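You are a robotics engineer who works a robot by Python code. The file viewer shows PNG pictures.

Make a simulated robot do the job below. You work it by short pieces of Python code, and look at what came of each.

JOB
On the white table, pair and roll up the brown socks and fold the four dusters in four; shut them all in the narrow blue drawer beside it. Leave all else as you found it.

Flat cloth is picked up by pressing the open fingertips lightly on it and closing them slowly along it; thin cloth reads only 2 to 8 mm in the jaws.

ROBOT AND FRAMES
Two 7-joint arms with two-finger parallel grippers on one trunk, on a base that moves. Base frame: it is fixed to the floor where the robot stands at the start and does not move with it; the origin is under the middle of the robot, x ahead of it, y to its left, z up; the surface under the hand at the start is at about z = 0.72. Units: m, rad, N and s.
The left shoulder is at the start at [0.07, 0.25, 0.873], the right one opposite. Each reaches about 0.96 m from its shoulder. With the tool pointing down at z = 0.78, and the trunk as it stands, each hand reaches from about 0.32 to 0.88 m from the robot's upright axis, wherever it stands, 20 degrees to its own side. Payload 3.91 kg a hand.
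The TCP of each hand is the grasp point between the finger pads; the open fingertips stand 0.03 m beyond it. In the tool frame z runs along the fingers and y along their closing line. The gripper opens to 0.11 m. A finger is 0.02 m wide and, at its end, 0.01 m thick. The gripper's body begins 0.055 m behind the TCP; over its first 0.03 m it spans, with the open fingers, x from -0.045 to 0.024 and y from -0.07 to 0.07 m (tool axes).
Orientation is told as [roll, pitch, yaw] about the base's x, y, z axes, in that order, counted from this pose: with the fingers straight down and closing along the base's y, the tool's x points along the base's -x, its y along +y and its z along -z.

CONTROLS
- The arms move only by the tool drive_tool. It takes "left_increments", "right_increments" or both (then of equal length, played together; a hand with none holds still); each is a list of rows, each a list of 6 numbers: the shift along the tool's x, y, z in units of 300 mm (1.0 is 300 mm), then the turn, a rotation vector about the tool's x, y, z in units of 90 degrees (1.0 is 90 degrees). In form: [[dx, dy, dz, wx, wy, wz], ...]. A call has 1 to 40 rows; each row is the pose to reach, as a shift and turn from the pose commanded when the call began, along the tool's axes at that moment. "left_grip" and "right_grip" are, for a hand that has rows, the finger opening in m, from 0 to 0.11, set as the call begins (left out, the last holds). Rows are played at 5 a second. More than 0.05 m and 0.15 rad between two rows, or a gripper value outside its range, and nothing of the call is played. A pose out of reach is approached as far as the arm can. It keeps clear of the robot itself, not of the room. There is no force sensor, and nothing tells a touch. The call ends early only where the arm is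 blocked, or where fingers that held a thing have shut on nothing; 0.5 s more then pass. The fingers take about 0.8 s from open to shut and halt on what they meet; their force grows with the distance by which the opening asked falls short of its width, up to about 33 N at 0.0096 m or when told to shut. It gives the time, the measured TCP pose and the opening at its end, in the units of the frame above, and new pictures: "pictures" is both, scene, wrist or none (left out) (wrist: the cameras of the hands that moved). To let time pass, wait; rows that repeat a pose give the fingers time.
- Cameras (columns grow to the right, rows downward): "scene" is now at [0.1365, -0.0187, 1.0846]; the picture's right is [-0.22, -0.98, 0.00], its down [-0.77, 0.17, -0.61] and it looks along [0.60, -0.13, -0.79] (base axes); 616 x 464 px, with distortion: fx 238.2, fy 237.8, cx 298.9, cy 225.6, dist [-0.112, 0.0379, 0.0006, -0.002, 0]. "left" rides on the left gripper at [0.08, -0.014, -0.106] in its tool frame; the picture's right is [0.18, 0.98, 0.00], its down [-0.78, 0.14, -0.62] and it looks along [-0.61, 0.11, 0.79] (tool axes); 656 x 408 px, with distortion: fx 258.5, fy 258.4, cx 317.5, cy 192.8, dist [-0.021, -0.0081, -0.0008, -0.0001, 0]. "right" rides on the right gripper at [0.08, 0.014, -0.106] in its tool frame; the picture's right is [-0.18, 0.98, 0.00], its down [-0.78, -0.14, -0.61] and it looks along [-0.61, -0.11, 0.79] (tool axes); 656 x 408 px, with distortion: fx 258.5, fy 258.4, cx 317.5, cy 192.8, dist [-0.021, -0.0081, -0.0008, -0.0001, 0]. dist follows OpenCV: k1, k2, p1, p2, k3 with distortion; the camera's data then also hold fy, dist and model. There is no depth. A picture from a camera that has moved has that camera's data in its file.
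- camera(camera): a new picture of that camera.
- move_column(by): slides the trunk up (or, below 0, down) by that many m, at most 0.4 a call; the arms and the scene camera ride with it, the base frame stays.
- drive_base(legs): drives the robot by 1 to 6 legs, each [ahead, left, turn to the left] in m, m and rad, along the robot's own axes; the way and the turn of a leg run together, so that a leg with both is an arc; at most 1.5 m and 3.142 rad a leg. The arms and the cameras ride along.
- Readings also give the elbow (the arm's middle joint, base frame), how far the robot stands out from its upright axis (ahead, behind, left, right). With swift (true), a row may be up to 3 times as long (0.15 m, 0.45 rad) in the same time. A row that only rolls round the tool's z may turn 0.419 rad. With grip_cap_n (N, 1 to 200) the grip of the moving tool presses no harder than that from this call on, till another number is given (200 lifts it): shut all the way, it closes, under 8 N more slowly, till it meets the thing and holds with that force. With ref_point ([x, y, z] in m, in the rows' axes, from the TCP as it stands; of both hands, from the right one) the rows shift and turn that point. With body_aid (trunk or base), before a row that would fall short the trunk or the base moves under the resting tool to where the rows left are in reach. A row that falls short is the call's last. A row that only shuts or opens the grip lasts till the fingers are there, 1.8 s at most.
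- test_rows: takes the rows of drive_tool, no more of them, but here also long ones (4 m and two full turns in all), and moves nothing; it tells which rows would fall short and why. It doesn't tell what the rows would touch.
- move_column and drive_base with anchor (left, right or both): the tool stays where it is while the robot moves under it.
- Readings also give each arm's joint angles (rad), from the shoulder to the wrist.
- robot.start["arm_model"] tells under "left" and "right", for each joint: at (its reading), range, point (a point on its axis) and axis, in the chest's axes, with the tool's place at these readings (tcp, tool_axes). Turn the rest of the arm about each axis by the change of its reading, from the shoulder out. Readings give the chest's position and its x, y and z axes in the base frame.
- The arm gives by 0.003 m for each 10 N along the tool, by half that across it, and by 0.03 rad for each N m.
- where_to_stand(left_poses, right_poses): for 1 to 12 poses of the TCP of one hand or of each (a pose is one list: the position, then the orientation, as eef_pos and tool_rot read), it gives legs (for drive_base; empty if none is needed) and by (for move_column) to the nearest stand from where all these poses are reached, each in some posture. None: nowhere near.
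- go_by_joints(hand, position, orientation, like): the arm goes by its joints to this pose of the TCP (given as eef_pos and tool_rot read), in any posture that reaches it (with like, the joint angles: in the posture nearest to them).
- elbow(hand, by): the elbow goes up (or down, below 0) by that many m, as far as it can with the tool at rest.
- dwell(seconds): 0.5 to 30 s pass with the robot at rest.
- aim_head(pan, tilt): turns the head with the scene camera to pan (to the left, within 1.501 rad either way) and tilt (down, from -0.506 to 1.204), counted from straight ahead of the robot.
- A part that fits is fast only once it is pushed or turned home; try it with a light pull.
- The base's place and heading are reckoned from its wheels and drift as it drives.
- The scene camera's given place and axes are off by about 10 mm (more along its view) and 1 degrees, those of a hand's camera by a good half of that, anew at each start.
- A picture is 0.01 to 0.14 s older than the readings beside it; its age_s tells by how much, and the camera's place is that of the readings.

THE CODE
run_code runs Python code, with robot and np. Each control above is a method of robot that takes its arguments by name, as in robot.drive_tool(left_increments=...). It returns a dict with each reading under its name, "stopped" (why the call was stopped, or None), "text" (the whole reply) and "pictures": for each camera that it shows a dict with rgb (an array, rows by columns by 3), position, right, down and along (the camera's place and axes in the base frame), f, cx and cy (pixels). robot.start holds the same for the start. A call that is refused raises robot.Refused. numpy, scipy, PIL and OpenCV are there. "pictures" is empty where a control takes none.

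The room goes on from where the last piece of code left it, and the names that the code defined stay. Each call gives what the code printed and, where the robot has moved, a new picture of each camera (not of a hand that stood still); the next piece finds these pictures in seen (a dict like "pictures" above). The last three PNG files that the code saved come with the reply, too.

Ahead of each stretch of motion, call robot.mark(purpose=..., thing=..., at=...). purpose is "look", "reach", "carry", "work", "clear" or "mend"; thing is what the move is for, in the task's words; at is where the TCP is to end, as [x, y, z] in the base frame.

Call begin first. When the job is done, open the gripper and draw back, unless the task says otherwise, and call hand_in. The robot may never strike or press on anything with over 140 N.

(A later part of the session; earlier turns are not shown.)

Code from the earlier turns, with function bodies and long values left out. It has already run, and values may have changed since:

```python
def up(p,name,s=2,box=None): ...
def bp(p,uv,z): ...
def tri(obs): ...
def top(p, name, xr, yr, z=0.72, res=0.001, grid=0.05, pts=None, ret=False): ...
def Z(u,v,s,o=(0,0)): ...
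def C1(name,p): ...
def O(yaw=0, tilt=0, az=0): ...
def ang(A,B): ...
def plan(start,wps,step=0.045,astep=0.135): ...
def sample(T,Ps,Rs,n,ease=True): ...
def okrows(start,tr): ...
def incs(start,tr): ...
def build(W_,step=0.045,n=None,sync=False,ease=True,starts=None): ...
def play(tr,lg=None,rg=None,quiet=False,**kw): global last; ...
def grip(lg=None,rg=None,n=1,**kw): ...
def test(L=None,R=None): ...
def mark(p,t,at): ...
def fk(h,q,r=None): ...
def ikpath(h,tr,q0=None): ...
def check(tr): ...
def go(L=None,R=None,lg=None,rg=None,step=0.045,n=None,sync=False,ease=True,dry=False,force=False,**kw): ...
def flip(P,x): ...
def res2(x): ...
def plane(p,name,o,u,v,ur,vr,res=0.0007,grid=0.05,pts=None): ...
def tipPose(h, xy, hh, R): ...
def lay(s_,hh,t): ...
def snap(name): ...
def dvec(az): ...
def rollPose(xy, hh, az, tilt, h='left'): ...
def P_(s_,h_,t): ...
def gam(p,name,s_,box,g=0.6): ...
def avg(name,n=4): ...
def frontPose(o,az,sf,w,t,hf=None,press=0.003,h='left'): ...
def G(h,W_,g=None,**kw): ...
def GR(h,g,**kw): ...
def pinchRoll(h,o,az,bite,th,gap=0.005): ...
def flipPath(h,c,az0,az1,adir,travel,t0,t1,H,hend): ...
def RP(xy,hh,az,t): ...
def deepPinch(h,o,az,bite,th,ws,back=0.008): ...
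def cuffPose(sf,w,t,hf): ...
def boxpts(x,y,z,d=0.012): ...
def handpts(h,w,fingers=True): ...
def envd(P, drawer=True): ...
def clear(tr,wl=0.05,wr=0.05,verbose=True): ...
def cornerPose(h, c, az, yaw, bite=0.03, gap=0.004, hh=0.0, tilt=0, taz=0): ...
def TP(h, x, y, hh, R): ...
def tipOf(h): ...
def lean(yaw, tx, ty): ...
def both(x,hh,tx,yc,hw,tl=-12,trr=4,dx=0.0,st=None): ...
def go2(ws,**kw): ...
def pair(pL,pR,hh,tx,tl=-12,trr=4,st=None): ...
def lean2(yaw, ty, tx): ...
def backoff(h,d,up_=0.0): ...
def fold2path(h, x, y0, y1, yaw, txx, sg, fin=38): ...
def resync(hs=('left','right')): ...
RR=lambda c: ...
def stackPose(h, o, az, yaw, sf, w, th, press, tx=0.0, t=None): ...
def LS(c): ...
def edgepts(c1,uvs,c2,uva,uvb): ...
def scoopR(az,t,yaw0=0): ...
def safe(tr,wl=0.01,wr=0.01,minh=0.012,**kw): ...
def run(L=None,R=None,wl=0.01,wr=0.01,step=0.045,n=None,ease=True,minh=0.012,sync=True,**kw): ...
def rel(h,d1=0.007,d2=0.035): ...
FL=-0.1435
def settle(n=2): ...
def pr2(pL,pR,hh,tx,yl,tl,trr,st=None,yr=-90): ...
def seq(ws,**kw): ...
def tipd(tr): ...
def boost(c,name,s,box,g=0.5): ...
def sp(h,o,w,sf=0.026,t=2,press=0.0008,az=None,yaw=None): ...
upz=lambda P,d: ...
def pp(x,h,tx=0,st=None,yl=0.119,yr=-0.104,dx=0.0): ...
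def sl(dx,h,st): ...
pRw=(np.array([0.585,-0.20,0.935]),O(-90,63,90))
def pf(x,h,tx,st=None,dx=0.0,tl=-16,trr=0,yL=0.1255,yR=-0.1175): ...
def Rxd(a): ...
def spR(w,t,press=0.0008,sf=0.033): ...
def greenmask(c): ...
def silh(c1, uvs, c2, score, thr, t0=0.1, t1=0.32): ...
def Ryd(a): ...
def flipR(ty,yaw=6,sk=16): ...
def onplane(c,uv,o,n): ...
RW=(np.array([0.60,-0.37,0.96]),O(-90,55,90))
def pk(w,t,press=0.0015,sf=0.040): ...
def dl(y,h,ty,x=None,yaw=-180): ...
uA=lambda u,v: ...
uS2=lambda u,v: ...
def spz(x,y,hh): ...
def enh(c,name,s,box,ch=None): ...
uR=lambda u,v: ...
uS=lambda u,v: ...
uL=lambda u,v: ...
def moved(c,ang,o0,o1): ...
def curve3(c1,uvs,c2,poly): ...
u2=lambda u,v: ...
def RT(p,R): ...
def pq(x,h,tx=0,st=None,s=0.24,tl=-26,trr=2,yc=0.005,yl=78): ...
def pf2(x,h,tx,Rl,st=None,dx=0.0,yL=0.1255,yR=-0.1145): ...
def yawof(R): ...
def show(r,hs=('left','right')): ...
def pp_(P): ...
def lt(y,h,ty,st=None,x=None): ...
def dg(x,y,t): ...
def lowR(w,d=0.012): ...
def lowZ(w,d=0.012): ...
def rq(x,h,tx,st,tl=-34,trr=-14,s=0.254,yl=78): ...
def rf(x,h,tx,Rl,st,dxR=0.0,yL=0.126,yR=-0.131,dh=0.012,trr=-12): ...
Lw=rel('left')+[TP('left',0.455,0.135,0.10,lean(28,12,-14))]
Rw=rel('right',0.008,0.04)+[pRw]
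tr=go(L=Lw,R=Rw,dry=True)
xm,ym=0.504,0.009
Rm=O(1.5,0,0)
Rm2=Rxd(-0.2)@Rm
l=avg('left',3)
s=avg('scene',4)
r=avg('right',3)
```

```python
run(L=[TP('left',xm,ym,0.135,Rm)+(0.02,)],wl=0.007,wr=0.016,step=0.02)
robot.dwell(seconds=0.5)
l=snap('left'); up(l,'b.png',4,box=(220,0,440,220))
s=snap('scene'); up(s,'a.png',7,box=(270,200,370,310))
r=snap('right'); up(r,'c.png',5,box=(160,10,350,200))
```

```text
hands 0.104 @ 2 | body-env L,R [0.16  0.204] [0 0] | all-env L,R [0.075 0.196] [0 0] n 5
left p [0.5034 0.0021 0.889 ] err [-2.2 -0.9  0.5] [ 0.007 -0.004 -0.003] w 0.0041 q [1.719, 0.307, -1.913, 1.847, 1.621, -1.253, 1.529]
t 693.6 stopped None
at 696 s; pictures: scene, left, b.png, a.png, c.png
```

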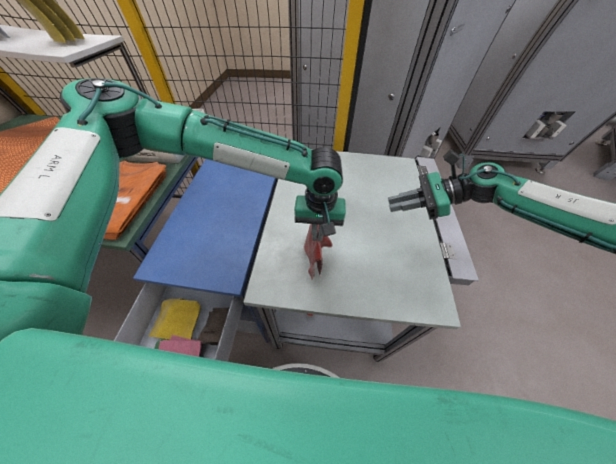

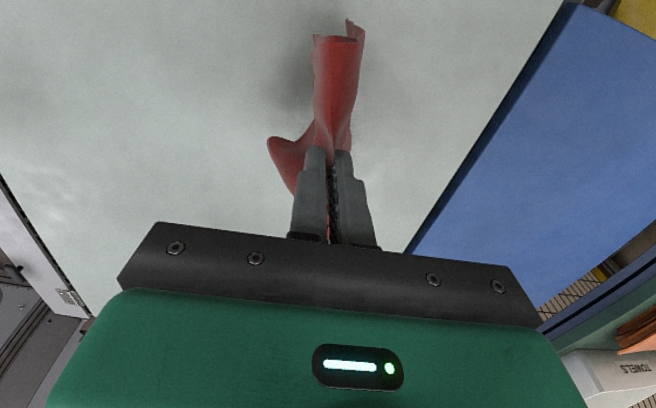

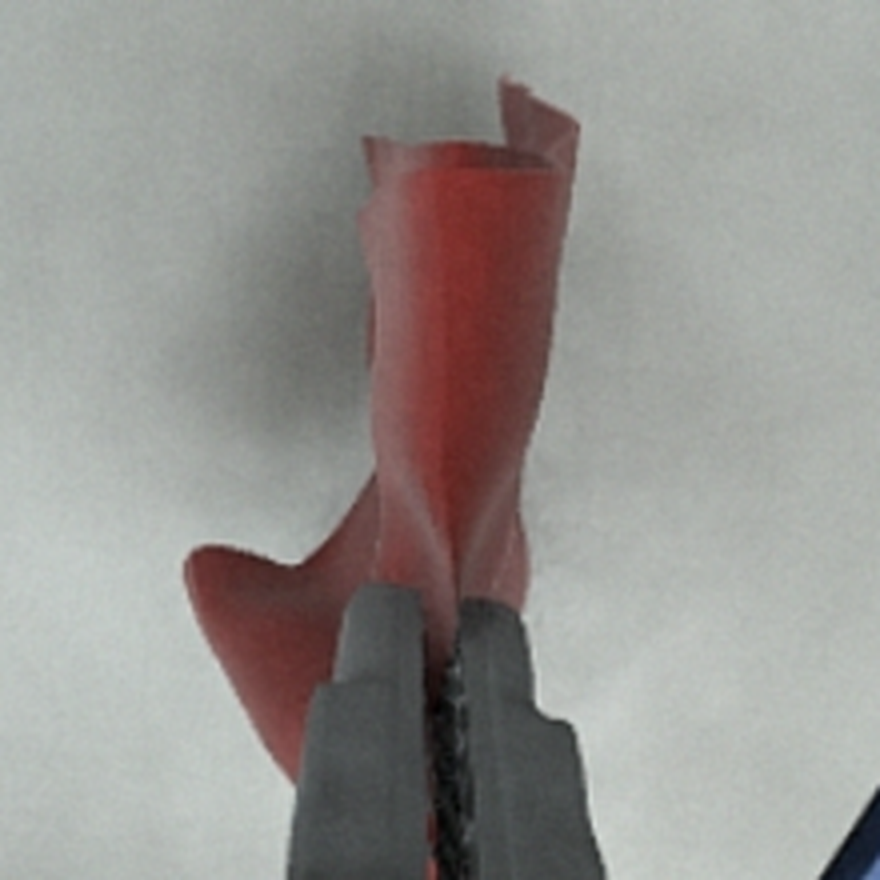

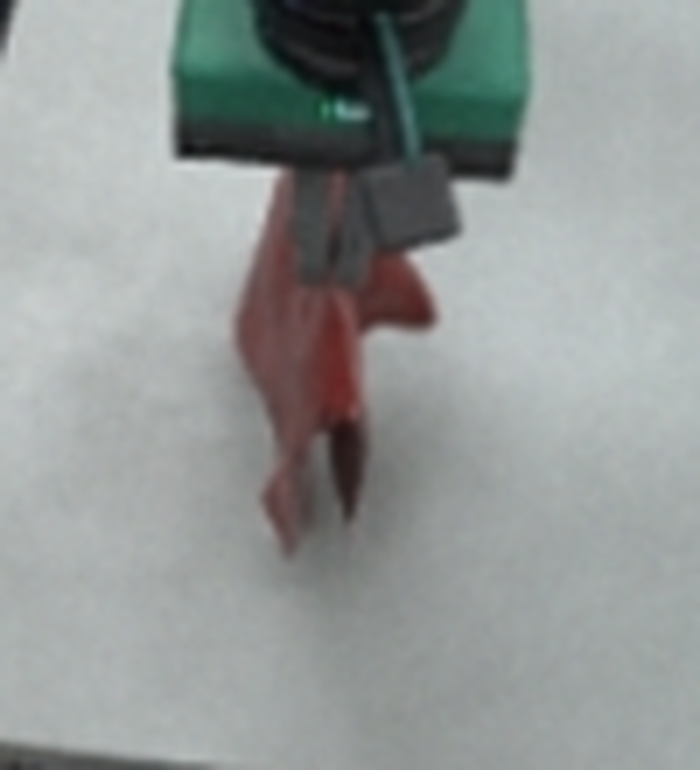

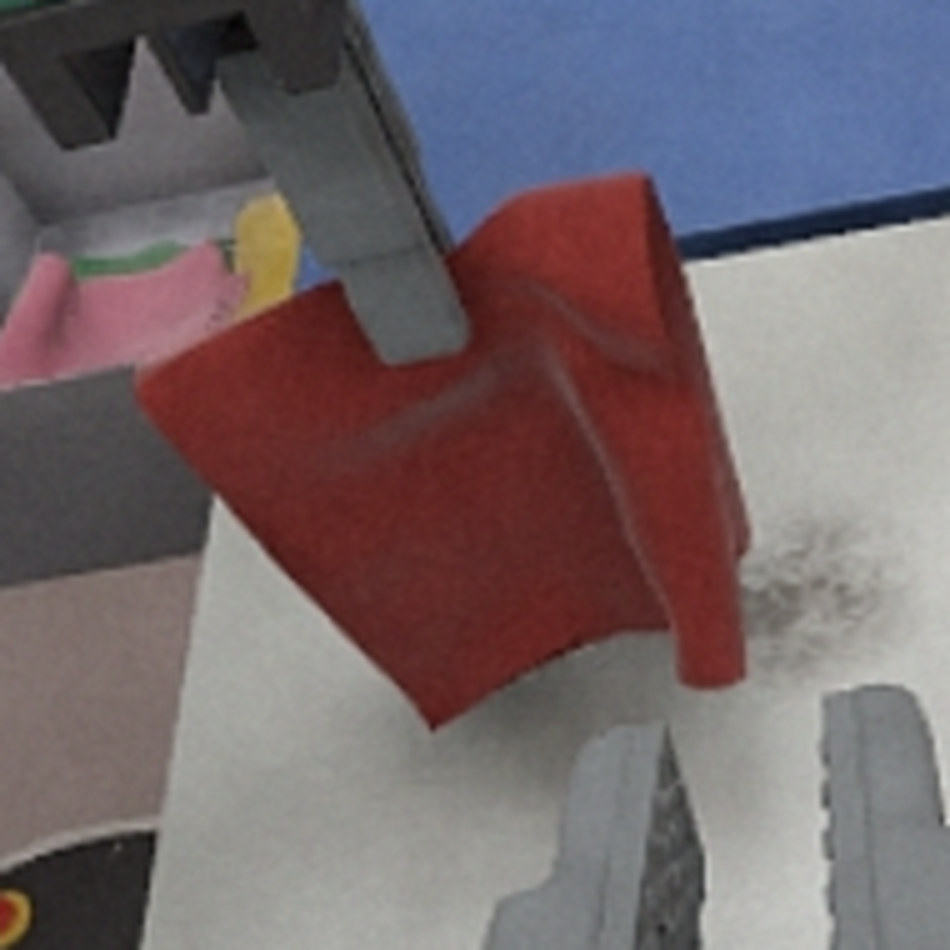

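```python
Ls=LS(l); tp=tipOf('left')+np.array([0,0,0.7145])
def T_(obs): 
    X,res=tri(obs); return np.round(X-tp,3), [np.round(x,1).tolist() for x in res]
print('+y open',T_([(Ls,Z(505,78,4,(220,0))),(s,Z(290,557,7,(270,200)))]))
print('-y open',T_([(s,Z(349,528,7,(270,200))),(r,Z(434,731,5,(160,10)))]))
print('-y loop',T_([(s,Z(432,325,7,(270,200))),(r,Z(712,688,5,(160,10)))]))
print('+y loop',T_([(s,Z(235,335,7,(270,200))),(r,Z(750,550,5,(160,10)))]))
```

```text
+y open (array([-0.068,  0.001, -0.1  ]), [[0.8, 0.4], [0.3, 0.1]])
-y open (array([-0.044, -0.023, -0.121]), [[0.7, 0.7], [0.9, -1.6]])
-y loop (array([ 0.047, -0.049, -0.093]), [[-0.3, -0.4], [-0.5, 0.9]])
+y loop (array([ 0.057,  0.037, -0.135]), [[0.2, 0.2], [0.3, -0.5]])
at 696 s; pictures: none, as the robot has not moved
```

```python
def lt(y,h,ty,st=None,x=None):
    P=TP('left',xm if x is None else x,y,h,lean(1.5,0,ty))
    return P+(st,) if st else P
arc=[lt(-0.003,0.125,3,0.015),lt(-0.04,0.11,9,0.02),lt(-0.08,0.085,15,0.02),lt(-0.11,0.052,21,0.02),lt(-0.13,0.02,25,0.015)]
RW2=RT(np.array([0.62,-0.36,0.95]),RW[1])
tr=go(L=arc,R=[RT(np.array([0.61,-0.30,0.94]),RW[1])+(0.045,),RW2+(0.012,)],dry=True); cc=clear(tr,0.005,0.016); print(np.round(cc[:,0],3))
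```

```text
12 every row is in reach
hands 0.083 @ 11 | body-env L,R [0.075 0.207] [11  0] | all-env L,R [0.022 0.198] [11  0] n 12
[0.111 0.132 0.148 0.156 0.154 0.146 0.135 0.12  0.104 0.093 0.085 0.083]
at 696 s; pictures: scene
```

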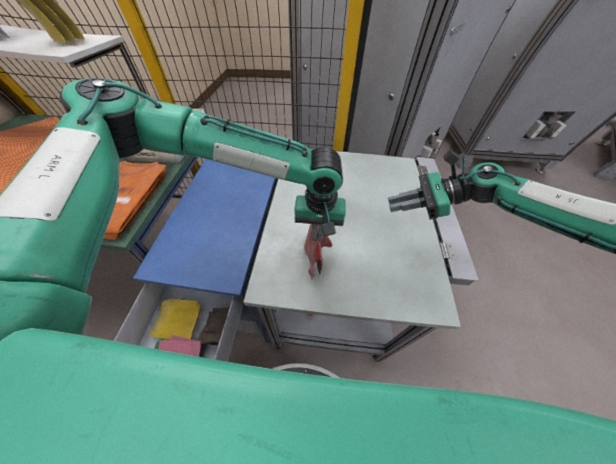

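```python
mark('work','red duster: second fold',(xm,-0.14,0.77))
run(L=arc,R=[RT(np.array([0.61,-0.30,0.94]),RW[1])+(0.045,),RW2+(0.012,)],wl=0.005,wr=0.016)
l=avg('left',3); up(l,'b.png',2)
top(LS(l),'a.png',(0.40,0.62),(-0.18,0.06),z=0.72,res=0.0003,grid=0.02)
s=avg('scene',4); up(s,'c.png',7,box=(290,210,400,310))
```

```text
hands 0.083 @ 11 | body-env L,R [0.075 0.207] [11  0] | all-env L,R [0.022 0.198] [11  0] n 12
left p [ 0.5041 -0.1493  0.7701] err [-1.5 -0.6 -0.6] [-0.001 -0.001 -0.003] w 0.0037 q [1.461, -0.319, -2.035, 1.133, 1.609, -1.567, 1.494]
right p [ 0.6189 -0.3847  0.9669] err [-2.1 -0.1  1.7] [ 0.003 -0.006 -0.002] w 0.0159 q [1.492, 1.147, -1.644, 1.393, -0.6, 1.276, -1.557]
t 698.7 stopped None
at 699 s; pictures: scene, right, left, b.png, a.png, c.png
```

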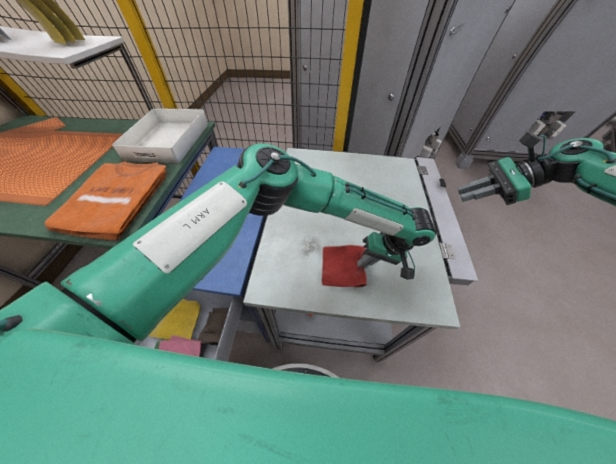

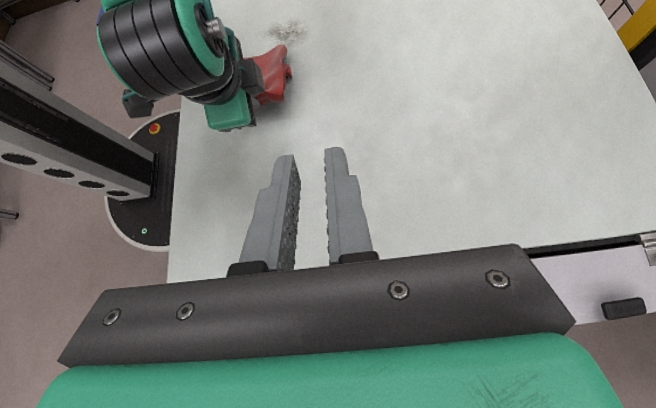

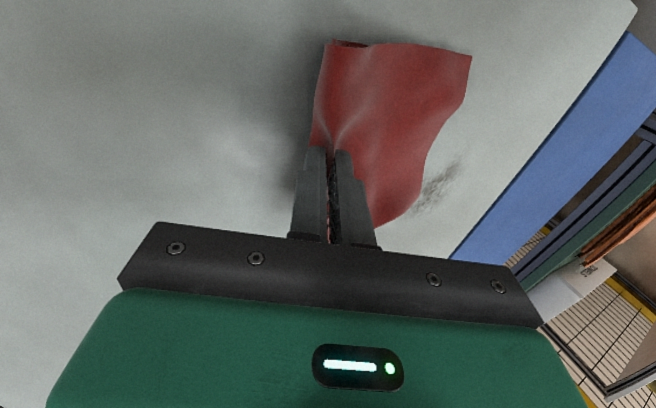

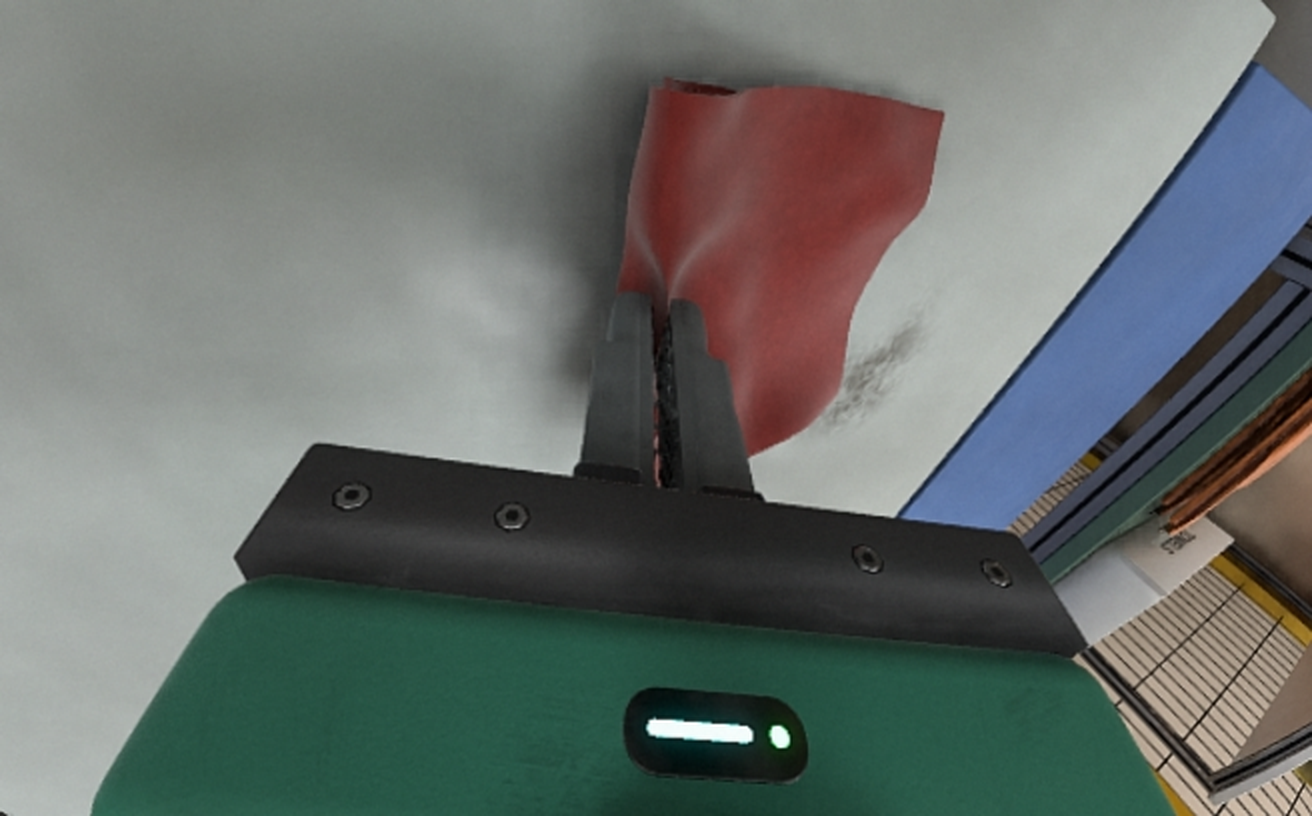

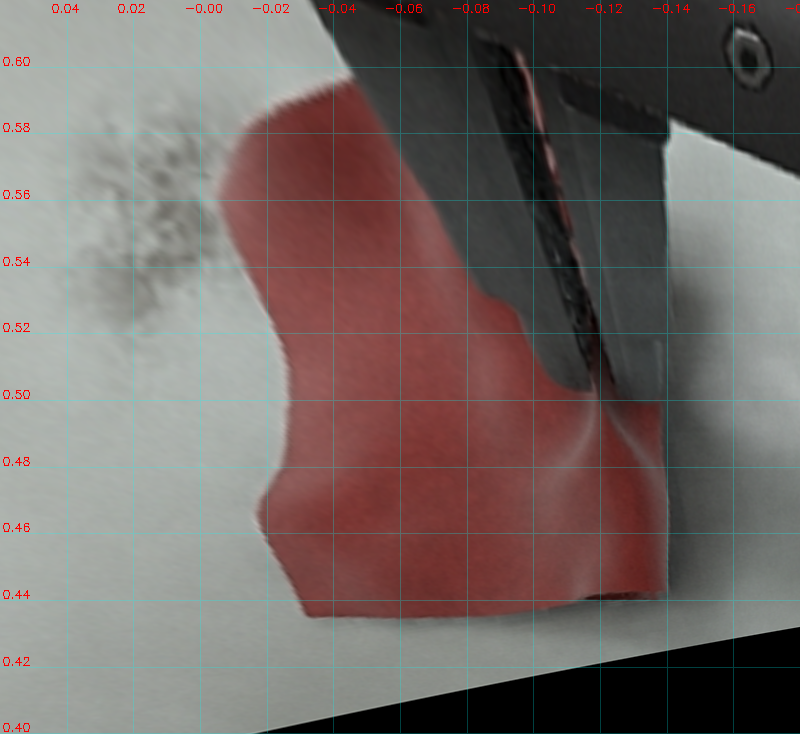

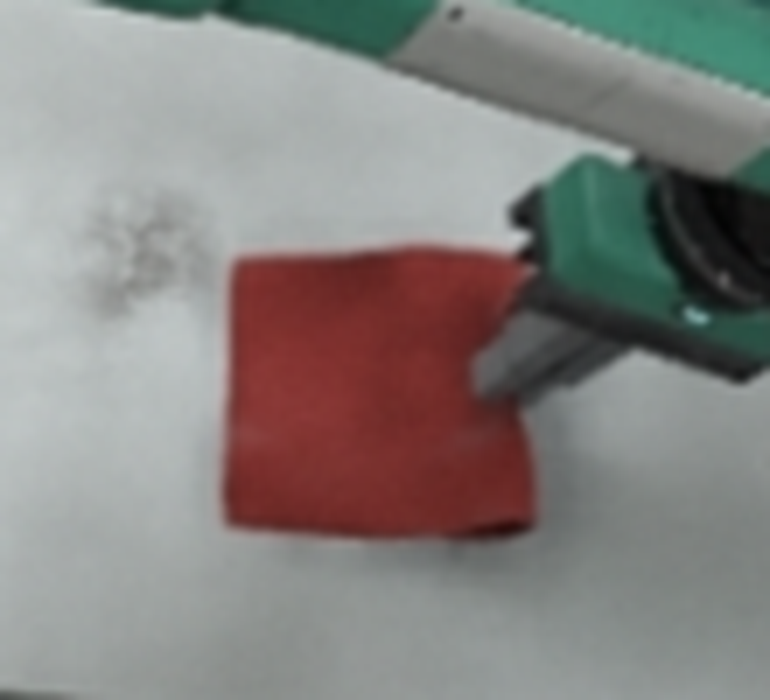

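```python
r=avg('right',10); up(r,'c.png',11,box=(235,30,315,120))
s=avg('scene',10); up(s,'a.png',14,box=(315,238,380,295))
l=avg('left',8); up(l,'b.png',6,box=(300,25,485,160))
```

```text
at 699 s; pictures: c.png, a.png, b.png
```

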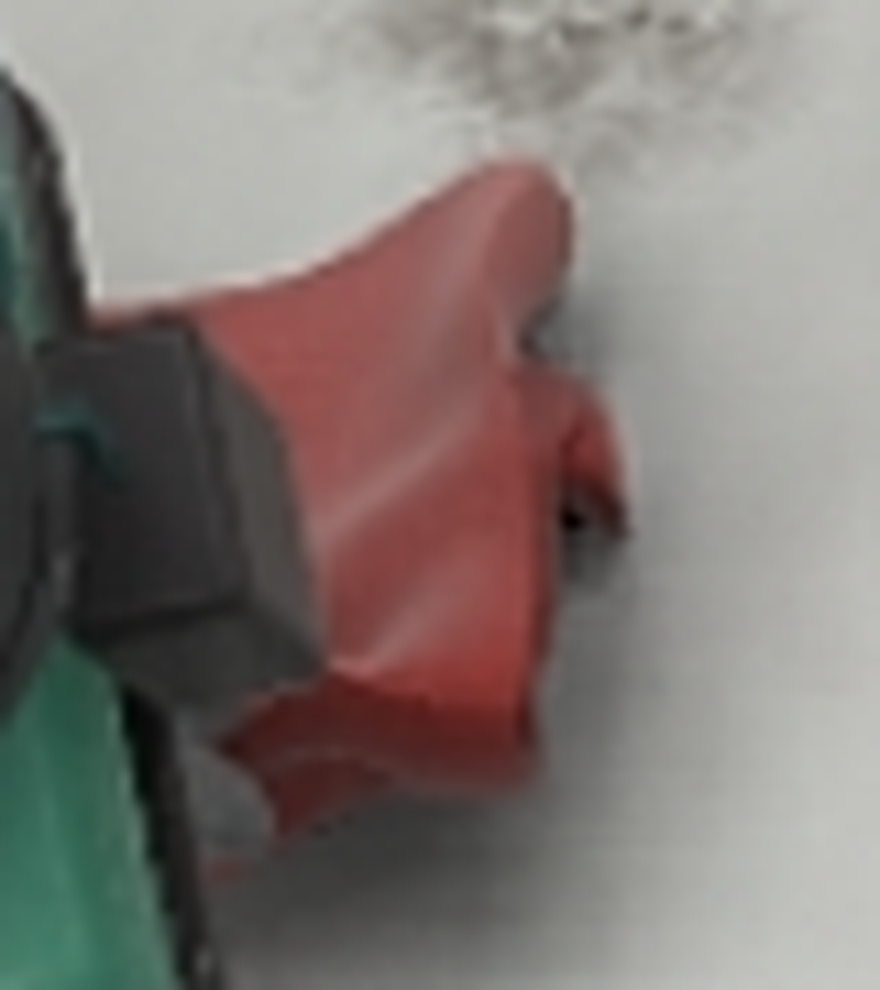

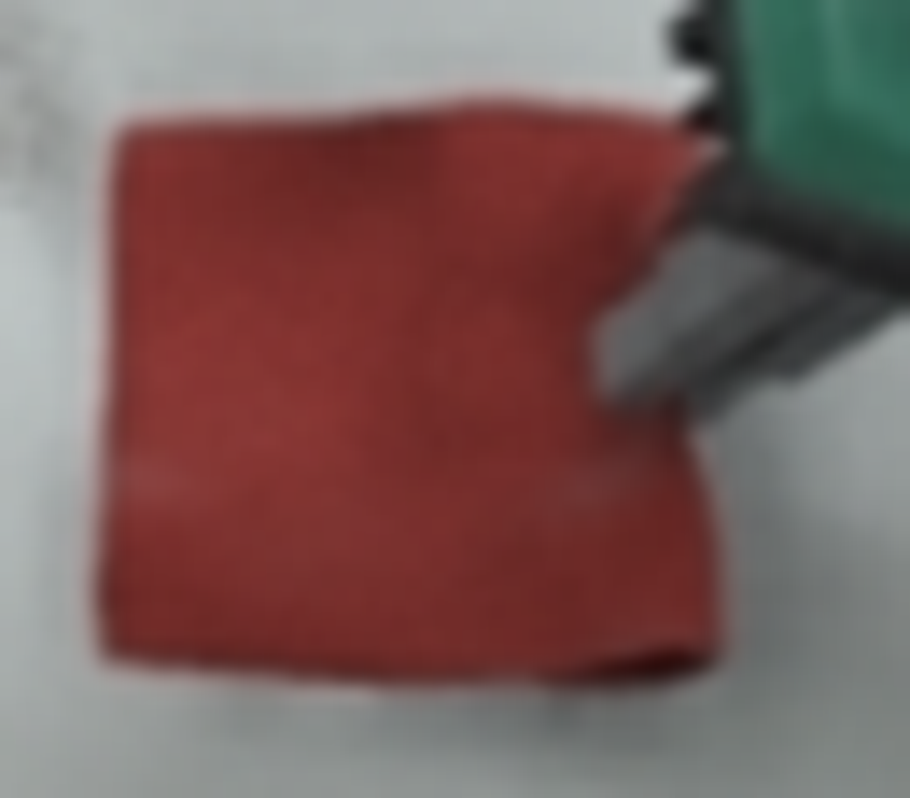

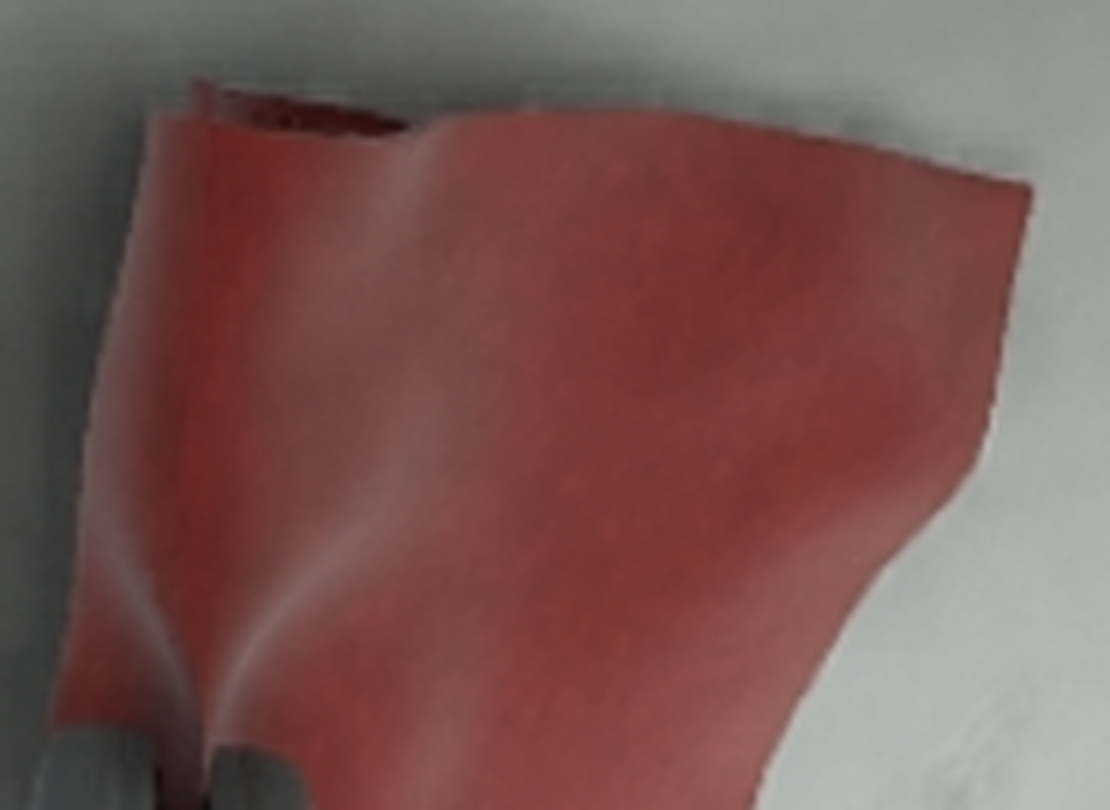

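```python
def dl2(y,h,ty,x,tb=0):
    P=dl(y,h,ty,x,-180)
    R_=Ryd(-tb)@P[1]
    tip=P[0]+0.03*P[1][:,2]
    return (tip-0.03*R_[:,2],R_)
print(pp_(dl2(0.38,0.025,25,0.29,12)), np.round(dl2(0.38,0.025,25,0.29,12)[1][:,0],2))
w_a=[lt(-0.112,0.065,19,0.025), lt(-0.05,0.13,7,0.035), TP('left',0.48,0.10,0.16,lean(-20,0,0))+(0.045,), TP('left',0.42,0.28,0.16,O(-75,0,0))+(0.045,), TP('left',0.325,0.42,0.145,O(-128,0,0))+(0.04,), TP('left',0.272,0.462,0.07,O(-170,0,0))+(0.035,)]
tr=go(L=w_a,dry=True); print(clear(tr,0.005,0.016).min(0))
arc=[dl2(0.472,0.165,0,0.278,0)+(0.025,),dl2(0.47,0.135,1,0.284,1)+(0.015,),dl2(0.448,0.115,7,0.288,4)+(0.018,),dl2(0.415,0.092,14,0.29,7)+(0.018,),dl2(0.388,0.06,20,0.29,10)+(0.018,),dl2(0.372,0.026,24,0.29,12)+(0.015,)]
# clearance of the last pose to cabinet top edge, walls
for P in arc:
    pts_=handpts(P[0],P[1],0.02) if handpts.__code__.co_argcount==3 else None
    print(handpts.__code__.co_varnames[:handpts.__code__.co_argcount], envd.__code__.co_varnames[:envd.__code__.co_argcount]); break
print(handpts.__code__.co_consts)
```

```text
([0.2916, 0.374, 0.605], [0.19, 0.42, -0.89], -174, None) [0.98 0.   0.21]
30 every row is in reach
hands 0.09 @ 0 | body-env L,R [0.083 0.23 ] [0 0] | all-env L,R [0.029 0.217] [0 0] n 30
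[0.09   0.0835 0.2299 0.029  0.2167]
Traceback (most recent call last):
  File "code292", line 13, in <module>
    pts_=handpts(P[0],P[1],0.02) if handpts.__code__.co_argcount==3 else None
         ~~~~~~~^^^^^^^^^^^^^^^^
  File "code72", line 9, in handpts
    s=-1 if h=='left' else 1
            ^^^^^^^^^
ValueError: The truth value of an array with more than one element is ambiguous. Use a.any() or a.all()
at 699 s; pictures: scene
```

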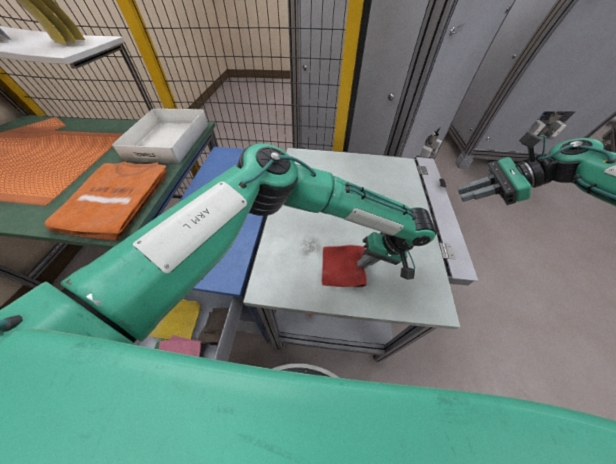

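```python
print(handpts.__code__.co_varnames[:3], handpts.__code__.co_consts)
for P in arc:
    out=handpts('left',P[:2],0.02)
    pts_=out if isinstance(out,np.ndarray) else np.vstack(out)
    pts_=pts_+np.array([-0.0016,0.006,-0.006])
    dx=np.maximum(0.378-pts_[:,0],0); dz=np.maximum(np.maximum(pts_[:,2]-0.717,0.685-pts_[:,2]),0)
    d=np.hypot(dx,dz); i=d.argmin()
    low=pts_[pts_[:,2]<0.69]
    print(round(d[i],3),np.round(pts_[i],3),'ymin below wall top',np.round(low[:,1].min(),3) if len(low) else None)
```

```text
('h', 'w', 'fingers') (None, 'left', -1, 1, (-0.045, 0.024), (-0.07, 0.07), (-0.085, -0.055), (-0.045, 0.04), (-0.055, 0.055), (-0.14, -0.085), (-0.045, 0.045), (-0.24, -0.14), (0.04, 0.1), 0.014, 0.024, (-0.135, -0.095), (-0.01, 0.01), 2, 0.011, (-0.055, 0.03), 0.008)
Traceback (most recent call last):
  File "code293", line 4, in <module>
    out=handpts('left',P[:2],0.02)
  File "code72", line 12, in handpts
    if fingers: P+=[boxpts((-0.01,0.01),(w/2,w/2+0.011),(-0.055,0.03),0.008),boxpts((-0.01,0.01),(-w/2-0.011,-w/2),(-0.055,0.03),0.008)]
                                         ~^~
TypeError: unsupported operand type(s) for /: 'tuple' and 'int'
at 699 s; pictures: none, as the robot has not moved
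```

```python
hp=handpts('left',0.02,True)
def chk(P):
    pts_=P[0]+hp@P[1].T+np.array([-0.0016,0.006,-0.006])
    dx=np.maximum(0.378-pts_[:,0],0); dz=np.maximum(np.maximum(pts_[:,2]-0.717,0.685-pts_[:,2]),0)
    d=np.hypot(dx,dz); i=d.argmin()
    low=pts_[pts_[:,2]<0.69]
    print(round(d[i],3),np.round(pts_[i],3),'y range below wall top',np.round([low[:,1].min(),low[:,1].max()],3) if len(low) else None)
for P in arc: chk(P)
for x_,tb in ((0.295,12),(0.30,12),(0.29,6),(0.30,16)):
    print(x_,tb,end=' '); chk(dl2(0.372,0.026,24,x_,tb))
```

```text
0.093 [0.288 0.462 0.739] y range below wall top None
0.084 [0.294 0.449 0.709] y range below wall top None
0.08 [0.298 0.427 0.687] y range below wall top [0.427 0.458]
0.074 [0.306 0.327 0.734] y range below wall top [0.387 0.435]
0.048 [0.369 0.336 0.764] y range below wall top [0.293 0.408]
0.017 [0.365 0.312 0.729] y range below wall top [0.261 0.391]
0.295 12 0.014 [0.37  0.312 0.729] y range below wall top [0.261 0.391]
0.3 12 0.012 [0.375 0.312 0.729] y range below wall top [0.261 0.391]
0.29 6 0.003 [0.378 0.312 0.72 ] y range below wall top [0.261 0.391]
0.3 16 0.02 [0.366 0.312 0.733] y range below wall top [0.261 0.401]
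at 699 s; pictures: none, as the robot has not moved
```

```python
mark('carry','red duster: into the drawer',(0.272,0.456,0.82))
run(L=w_a,wl=0.005,wr=0.016)
robot.dwell(seconds=0.5)
l=snap('left'); up(l,'b.png',2)
r=snap('right'); up(r,'c.png',6,box=(130,0,300,130))
s=snap('scene'); up(s,'a.png',7,box=(90,260,240,365))
```

```text
hands 0.09 @ 0 | body-env L,R [0.083 0.23 ] [0 0] | all-env L,R [0.029 0.217] [0 0] n 30
left p [0.2719 0.4561 0.8243] err [-1.7  0.1  0.8] [0.002 0.    0.002] w 0.0037 q [1.655, 1.885, -2.122, 2.403, 1.189, -1.279, -2.384]
t 705.1 stopped None
at 706 s; pictures: scene, left, b.png, c.png, a.png
```

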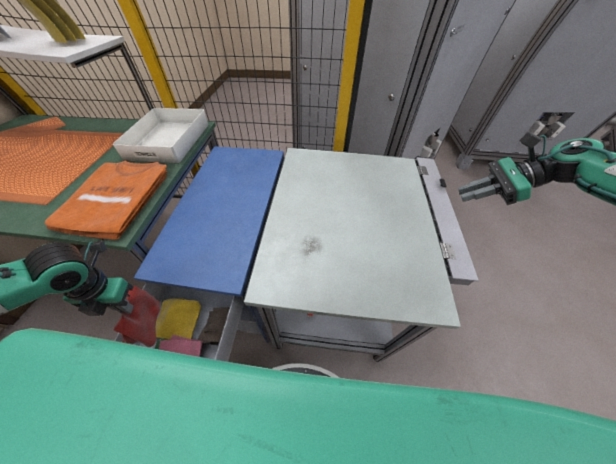

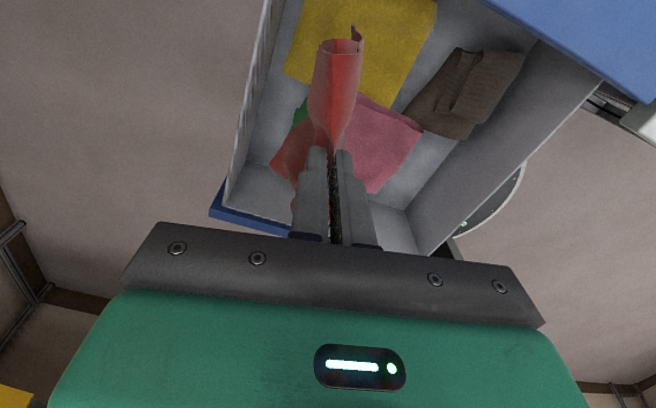

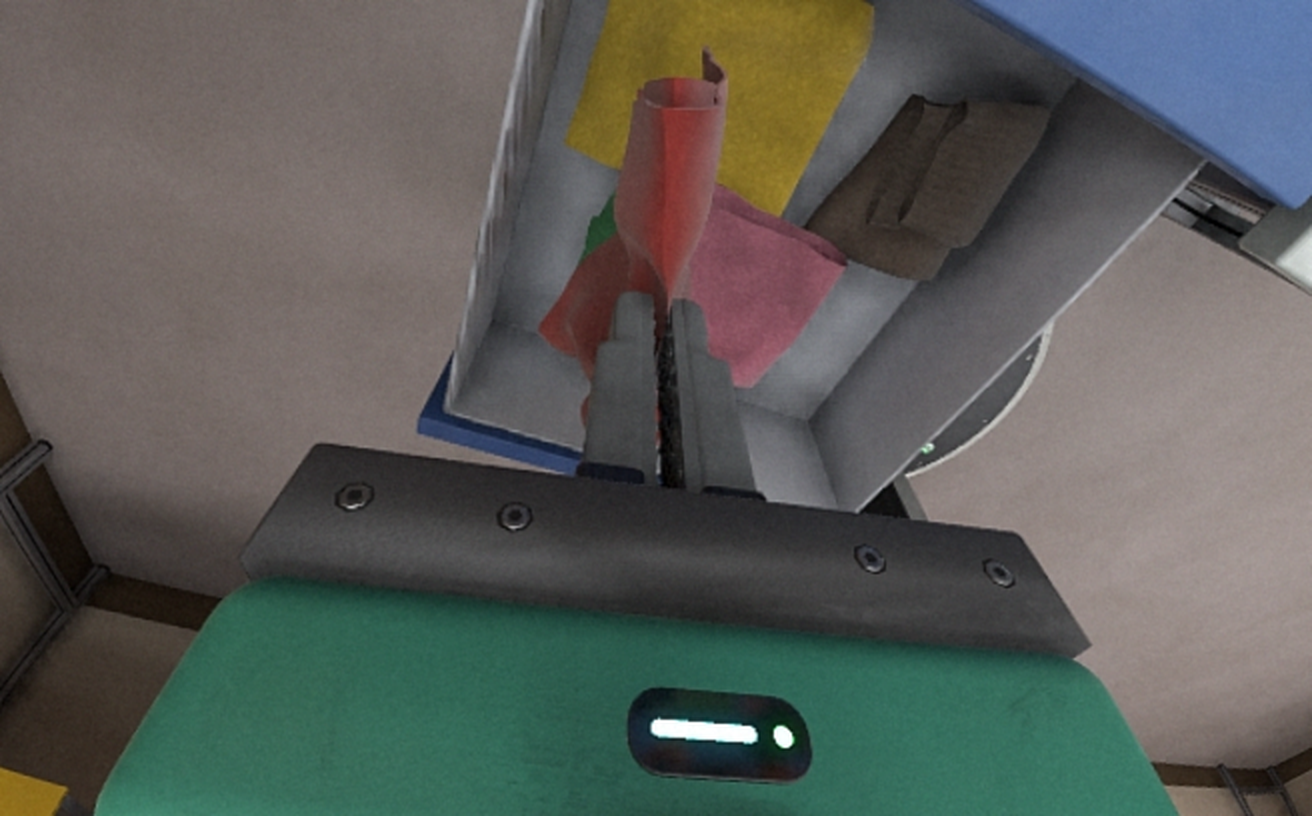

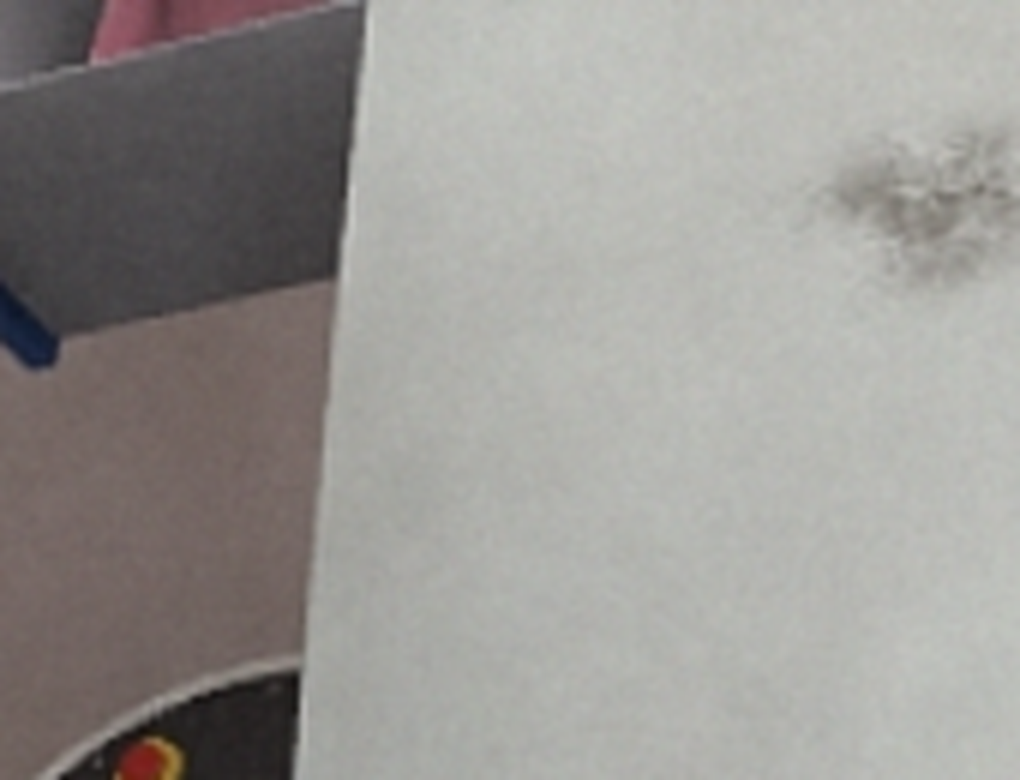

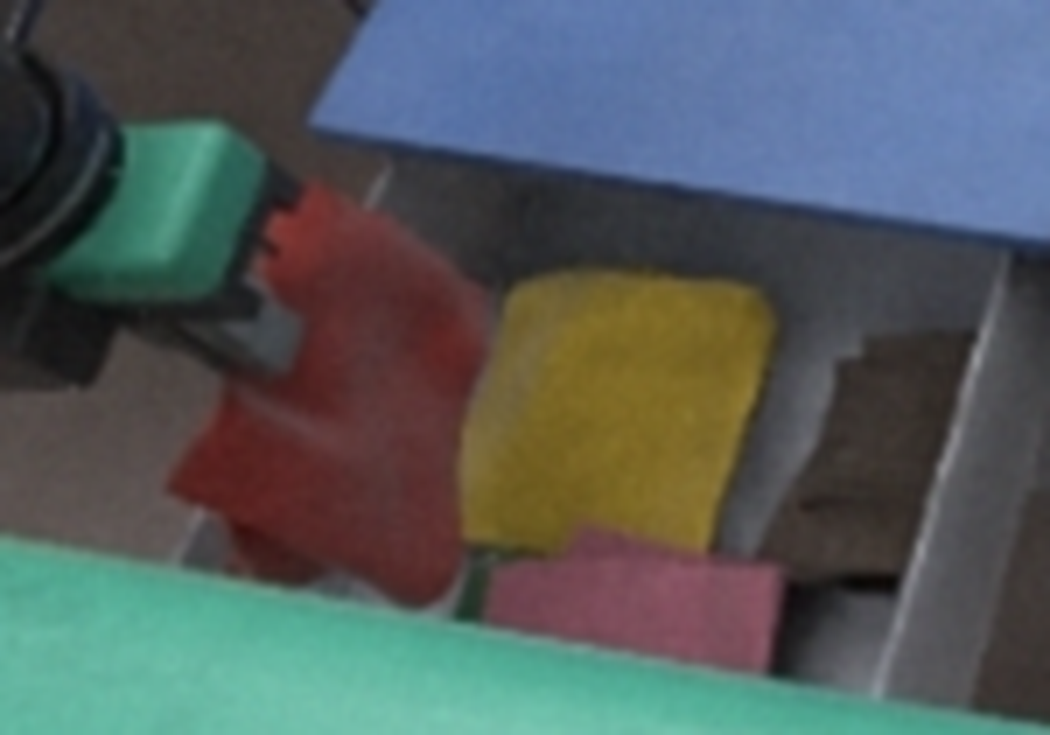

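```python
s=avg('scene',6); l=avg('left',4); Ls=LS(l)
tp=tipOf('left')+np.array([0,0,0.7145]); print(tp)
up(s,'a.png',12,box=(105,275,180,355))
up(l,'b.png',5,box=(250,10,400,220))
print('B open',T_([(Ls,(353,24)),(s,Z(492,305,7,(90,260)))]))
for nm,uv in (('B loop',Z(410,605,7,(90,260))),('B loop2',Z(455,580,7,(90,260))),('spine loop end',Z(168,487,7,(90,260)))):
    print(nm,[ (np.round(bp(s,uv,z_)-tp,3).tolist(),round(np.linalg.norm(bp(s,uv,z_)-tp),3)) for z_ in (tp[2]-0.10,tp[2]-0.115,tp[2]-0.13)])
uv=(270,164)
print('T loop',[ (np.round(bp(Ls,uv,z_)-tp,3).tolist(),round(np.linalg.norm(bp(Ls,uv,z_)-tp),3)) for z_ in (tp[2]-0.08,tp[2]-0.095,tp[2]-0.11)])
```

```text
[0.272  0.462  0.7845]
B open (array([ 0.063,  0.001, -0.116]), [[-1.6, 1.9], [0.4, -0.5]])
B loop [([-0.062, -0.031, -0.1], np.float64(0.122)), ([-0.06, -0.022, -0.115], np.float64(0.132)), ([-0.059, -0.012, -0.13], np.float64(0.143))]
B loop2 [([-0.05, -0.045, -0.1], np.float64(0.121)), ([-0.049, -0.036, -0.115], np.float64(0.13)), ([-0.047, -0.027, -0.13], np.float64(0.141))]
spine loop end [([-0.036, 0.092, -0.1], np.float64(0.141)), ([-0.034, 0.104, -0.115], np.float64(0.159)), ([-0.032, 0.116, -0.13], np.float64(0.177))]
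T loop [([-0.067, 0.031, -0.08], np.float64(0.109)), ([-0.076, 0.031, -0.095], np.float64(0.126)), ([-0.086, 0.031, -0.11], np.float64(0.143))]
at 706 s; pictures: a.png, b.png
```

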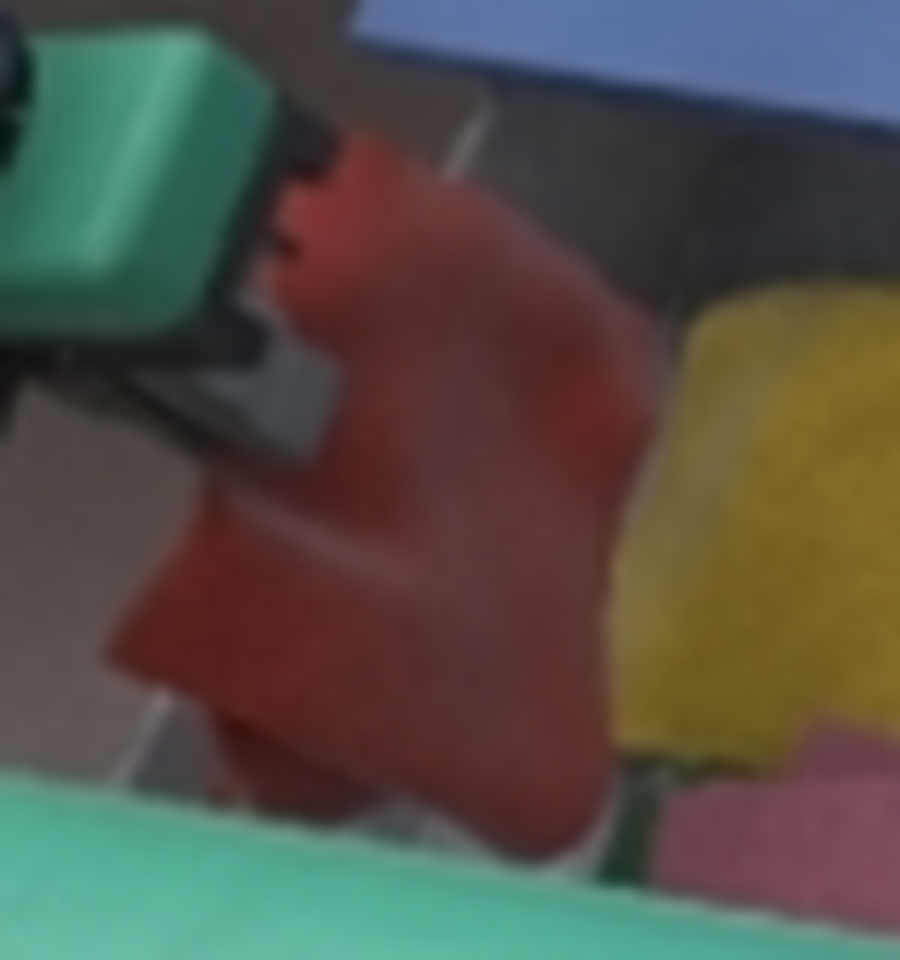

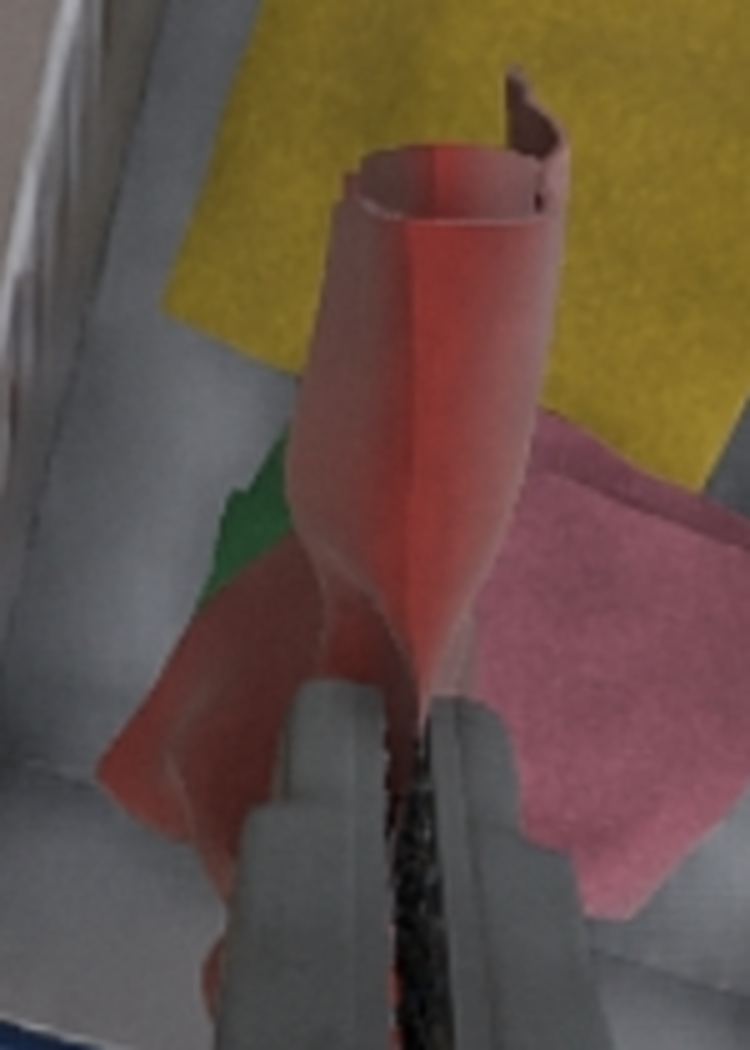

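```python
xd=0.297
arc=[dl2(0.48,0.165,0,0.282,0)+(0.025,),dl2(0.48,0.133,1,0.292,1)+(0.015,),dl2(0.452,0.122,5,xd,3)+(0.018,),dl2(0.415,0.105,10,xd,6)+(0.018,),dl2(0.383,0.078,14,xd,10)+(0.018,),dl2(0.362,0.05,17,xd,13)+(0.015,),dl2(0.353,0.03,18,xd,15)+(0.012,)]
for P in arc: chk(P)
tr=go(L=arc,dry=True)
```

```text
0.089 [0.292 0.47  0.739] y range below wall top None
0.076 [0.302 0.459 0.707] y range below wall top None
0.071 [0.307 0.431 0.695] y range below wall top None
0.071 [0.307 0.4   0.677] y range below wall top [0.392 0.436]
0.069 [0.309 0.295 0.721] y range below wall top [0.351 0.403]
0.044 [0.368 0.316 0.76 ] y range below wall top [0.267 0.382]
0.029 [0.364 0.305 0.742] y range below wall top [0.251 0.382]
17 every row is in reach
at 706 s; pictures: scene
```

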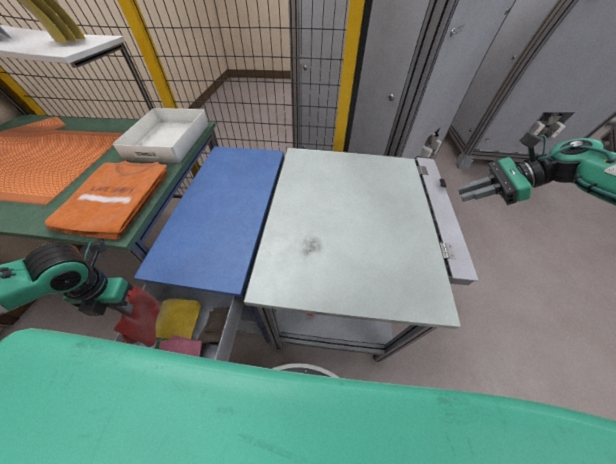

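```python
arc[-1]=dl2(0.354,0.03,17.5,xd,13)+(0.012,); arc[-2]=dl2(0.363,0.05,16.5,xd,11)+(0.015,); arc[-3]=dl2(0.383,0.078,14,xd,8)+(0.018,); arc[-4]=dl2(0.415,0.105,10,xd,5)+(0.018,)
chk(arc[-1])
tr=go(L=arc,dry=True)
mark('carry','red duster: lay it in the drawer',(0.29,0.34,0.64))
play(tr)
l=avg('left',5); up(l,'b.png',2)
top(LS(l),'a.png',(0.16,0.44),(0.24,0.54),z=0.7145+FL+0.02,res=0.00035,grid=0.02)
s=avg('scene',4); up(s,'c.png',7,box=(110,270,240,365))
```

```text
0.025 [0.368 0.307 0.74 ] y range below wall top [0.253 0.384]
17 every row is in reach
left p [0.2903 0.339  0.6389] err [-1.9  0.   1. ] [ 0.005 -0.    -0.002] w 0.0037 q [0.99, 1.061, -2.159, 2.229, 0.305, -1.351, -1.442]
t 709.9 stopped None
at 710 s; pictures: scene, left, b.png, a.png, c.png
```

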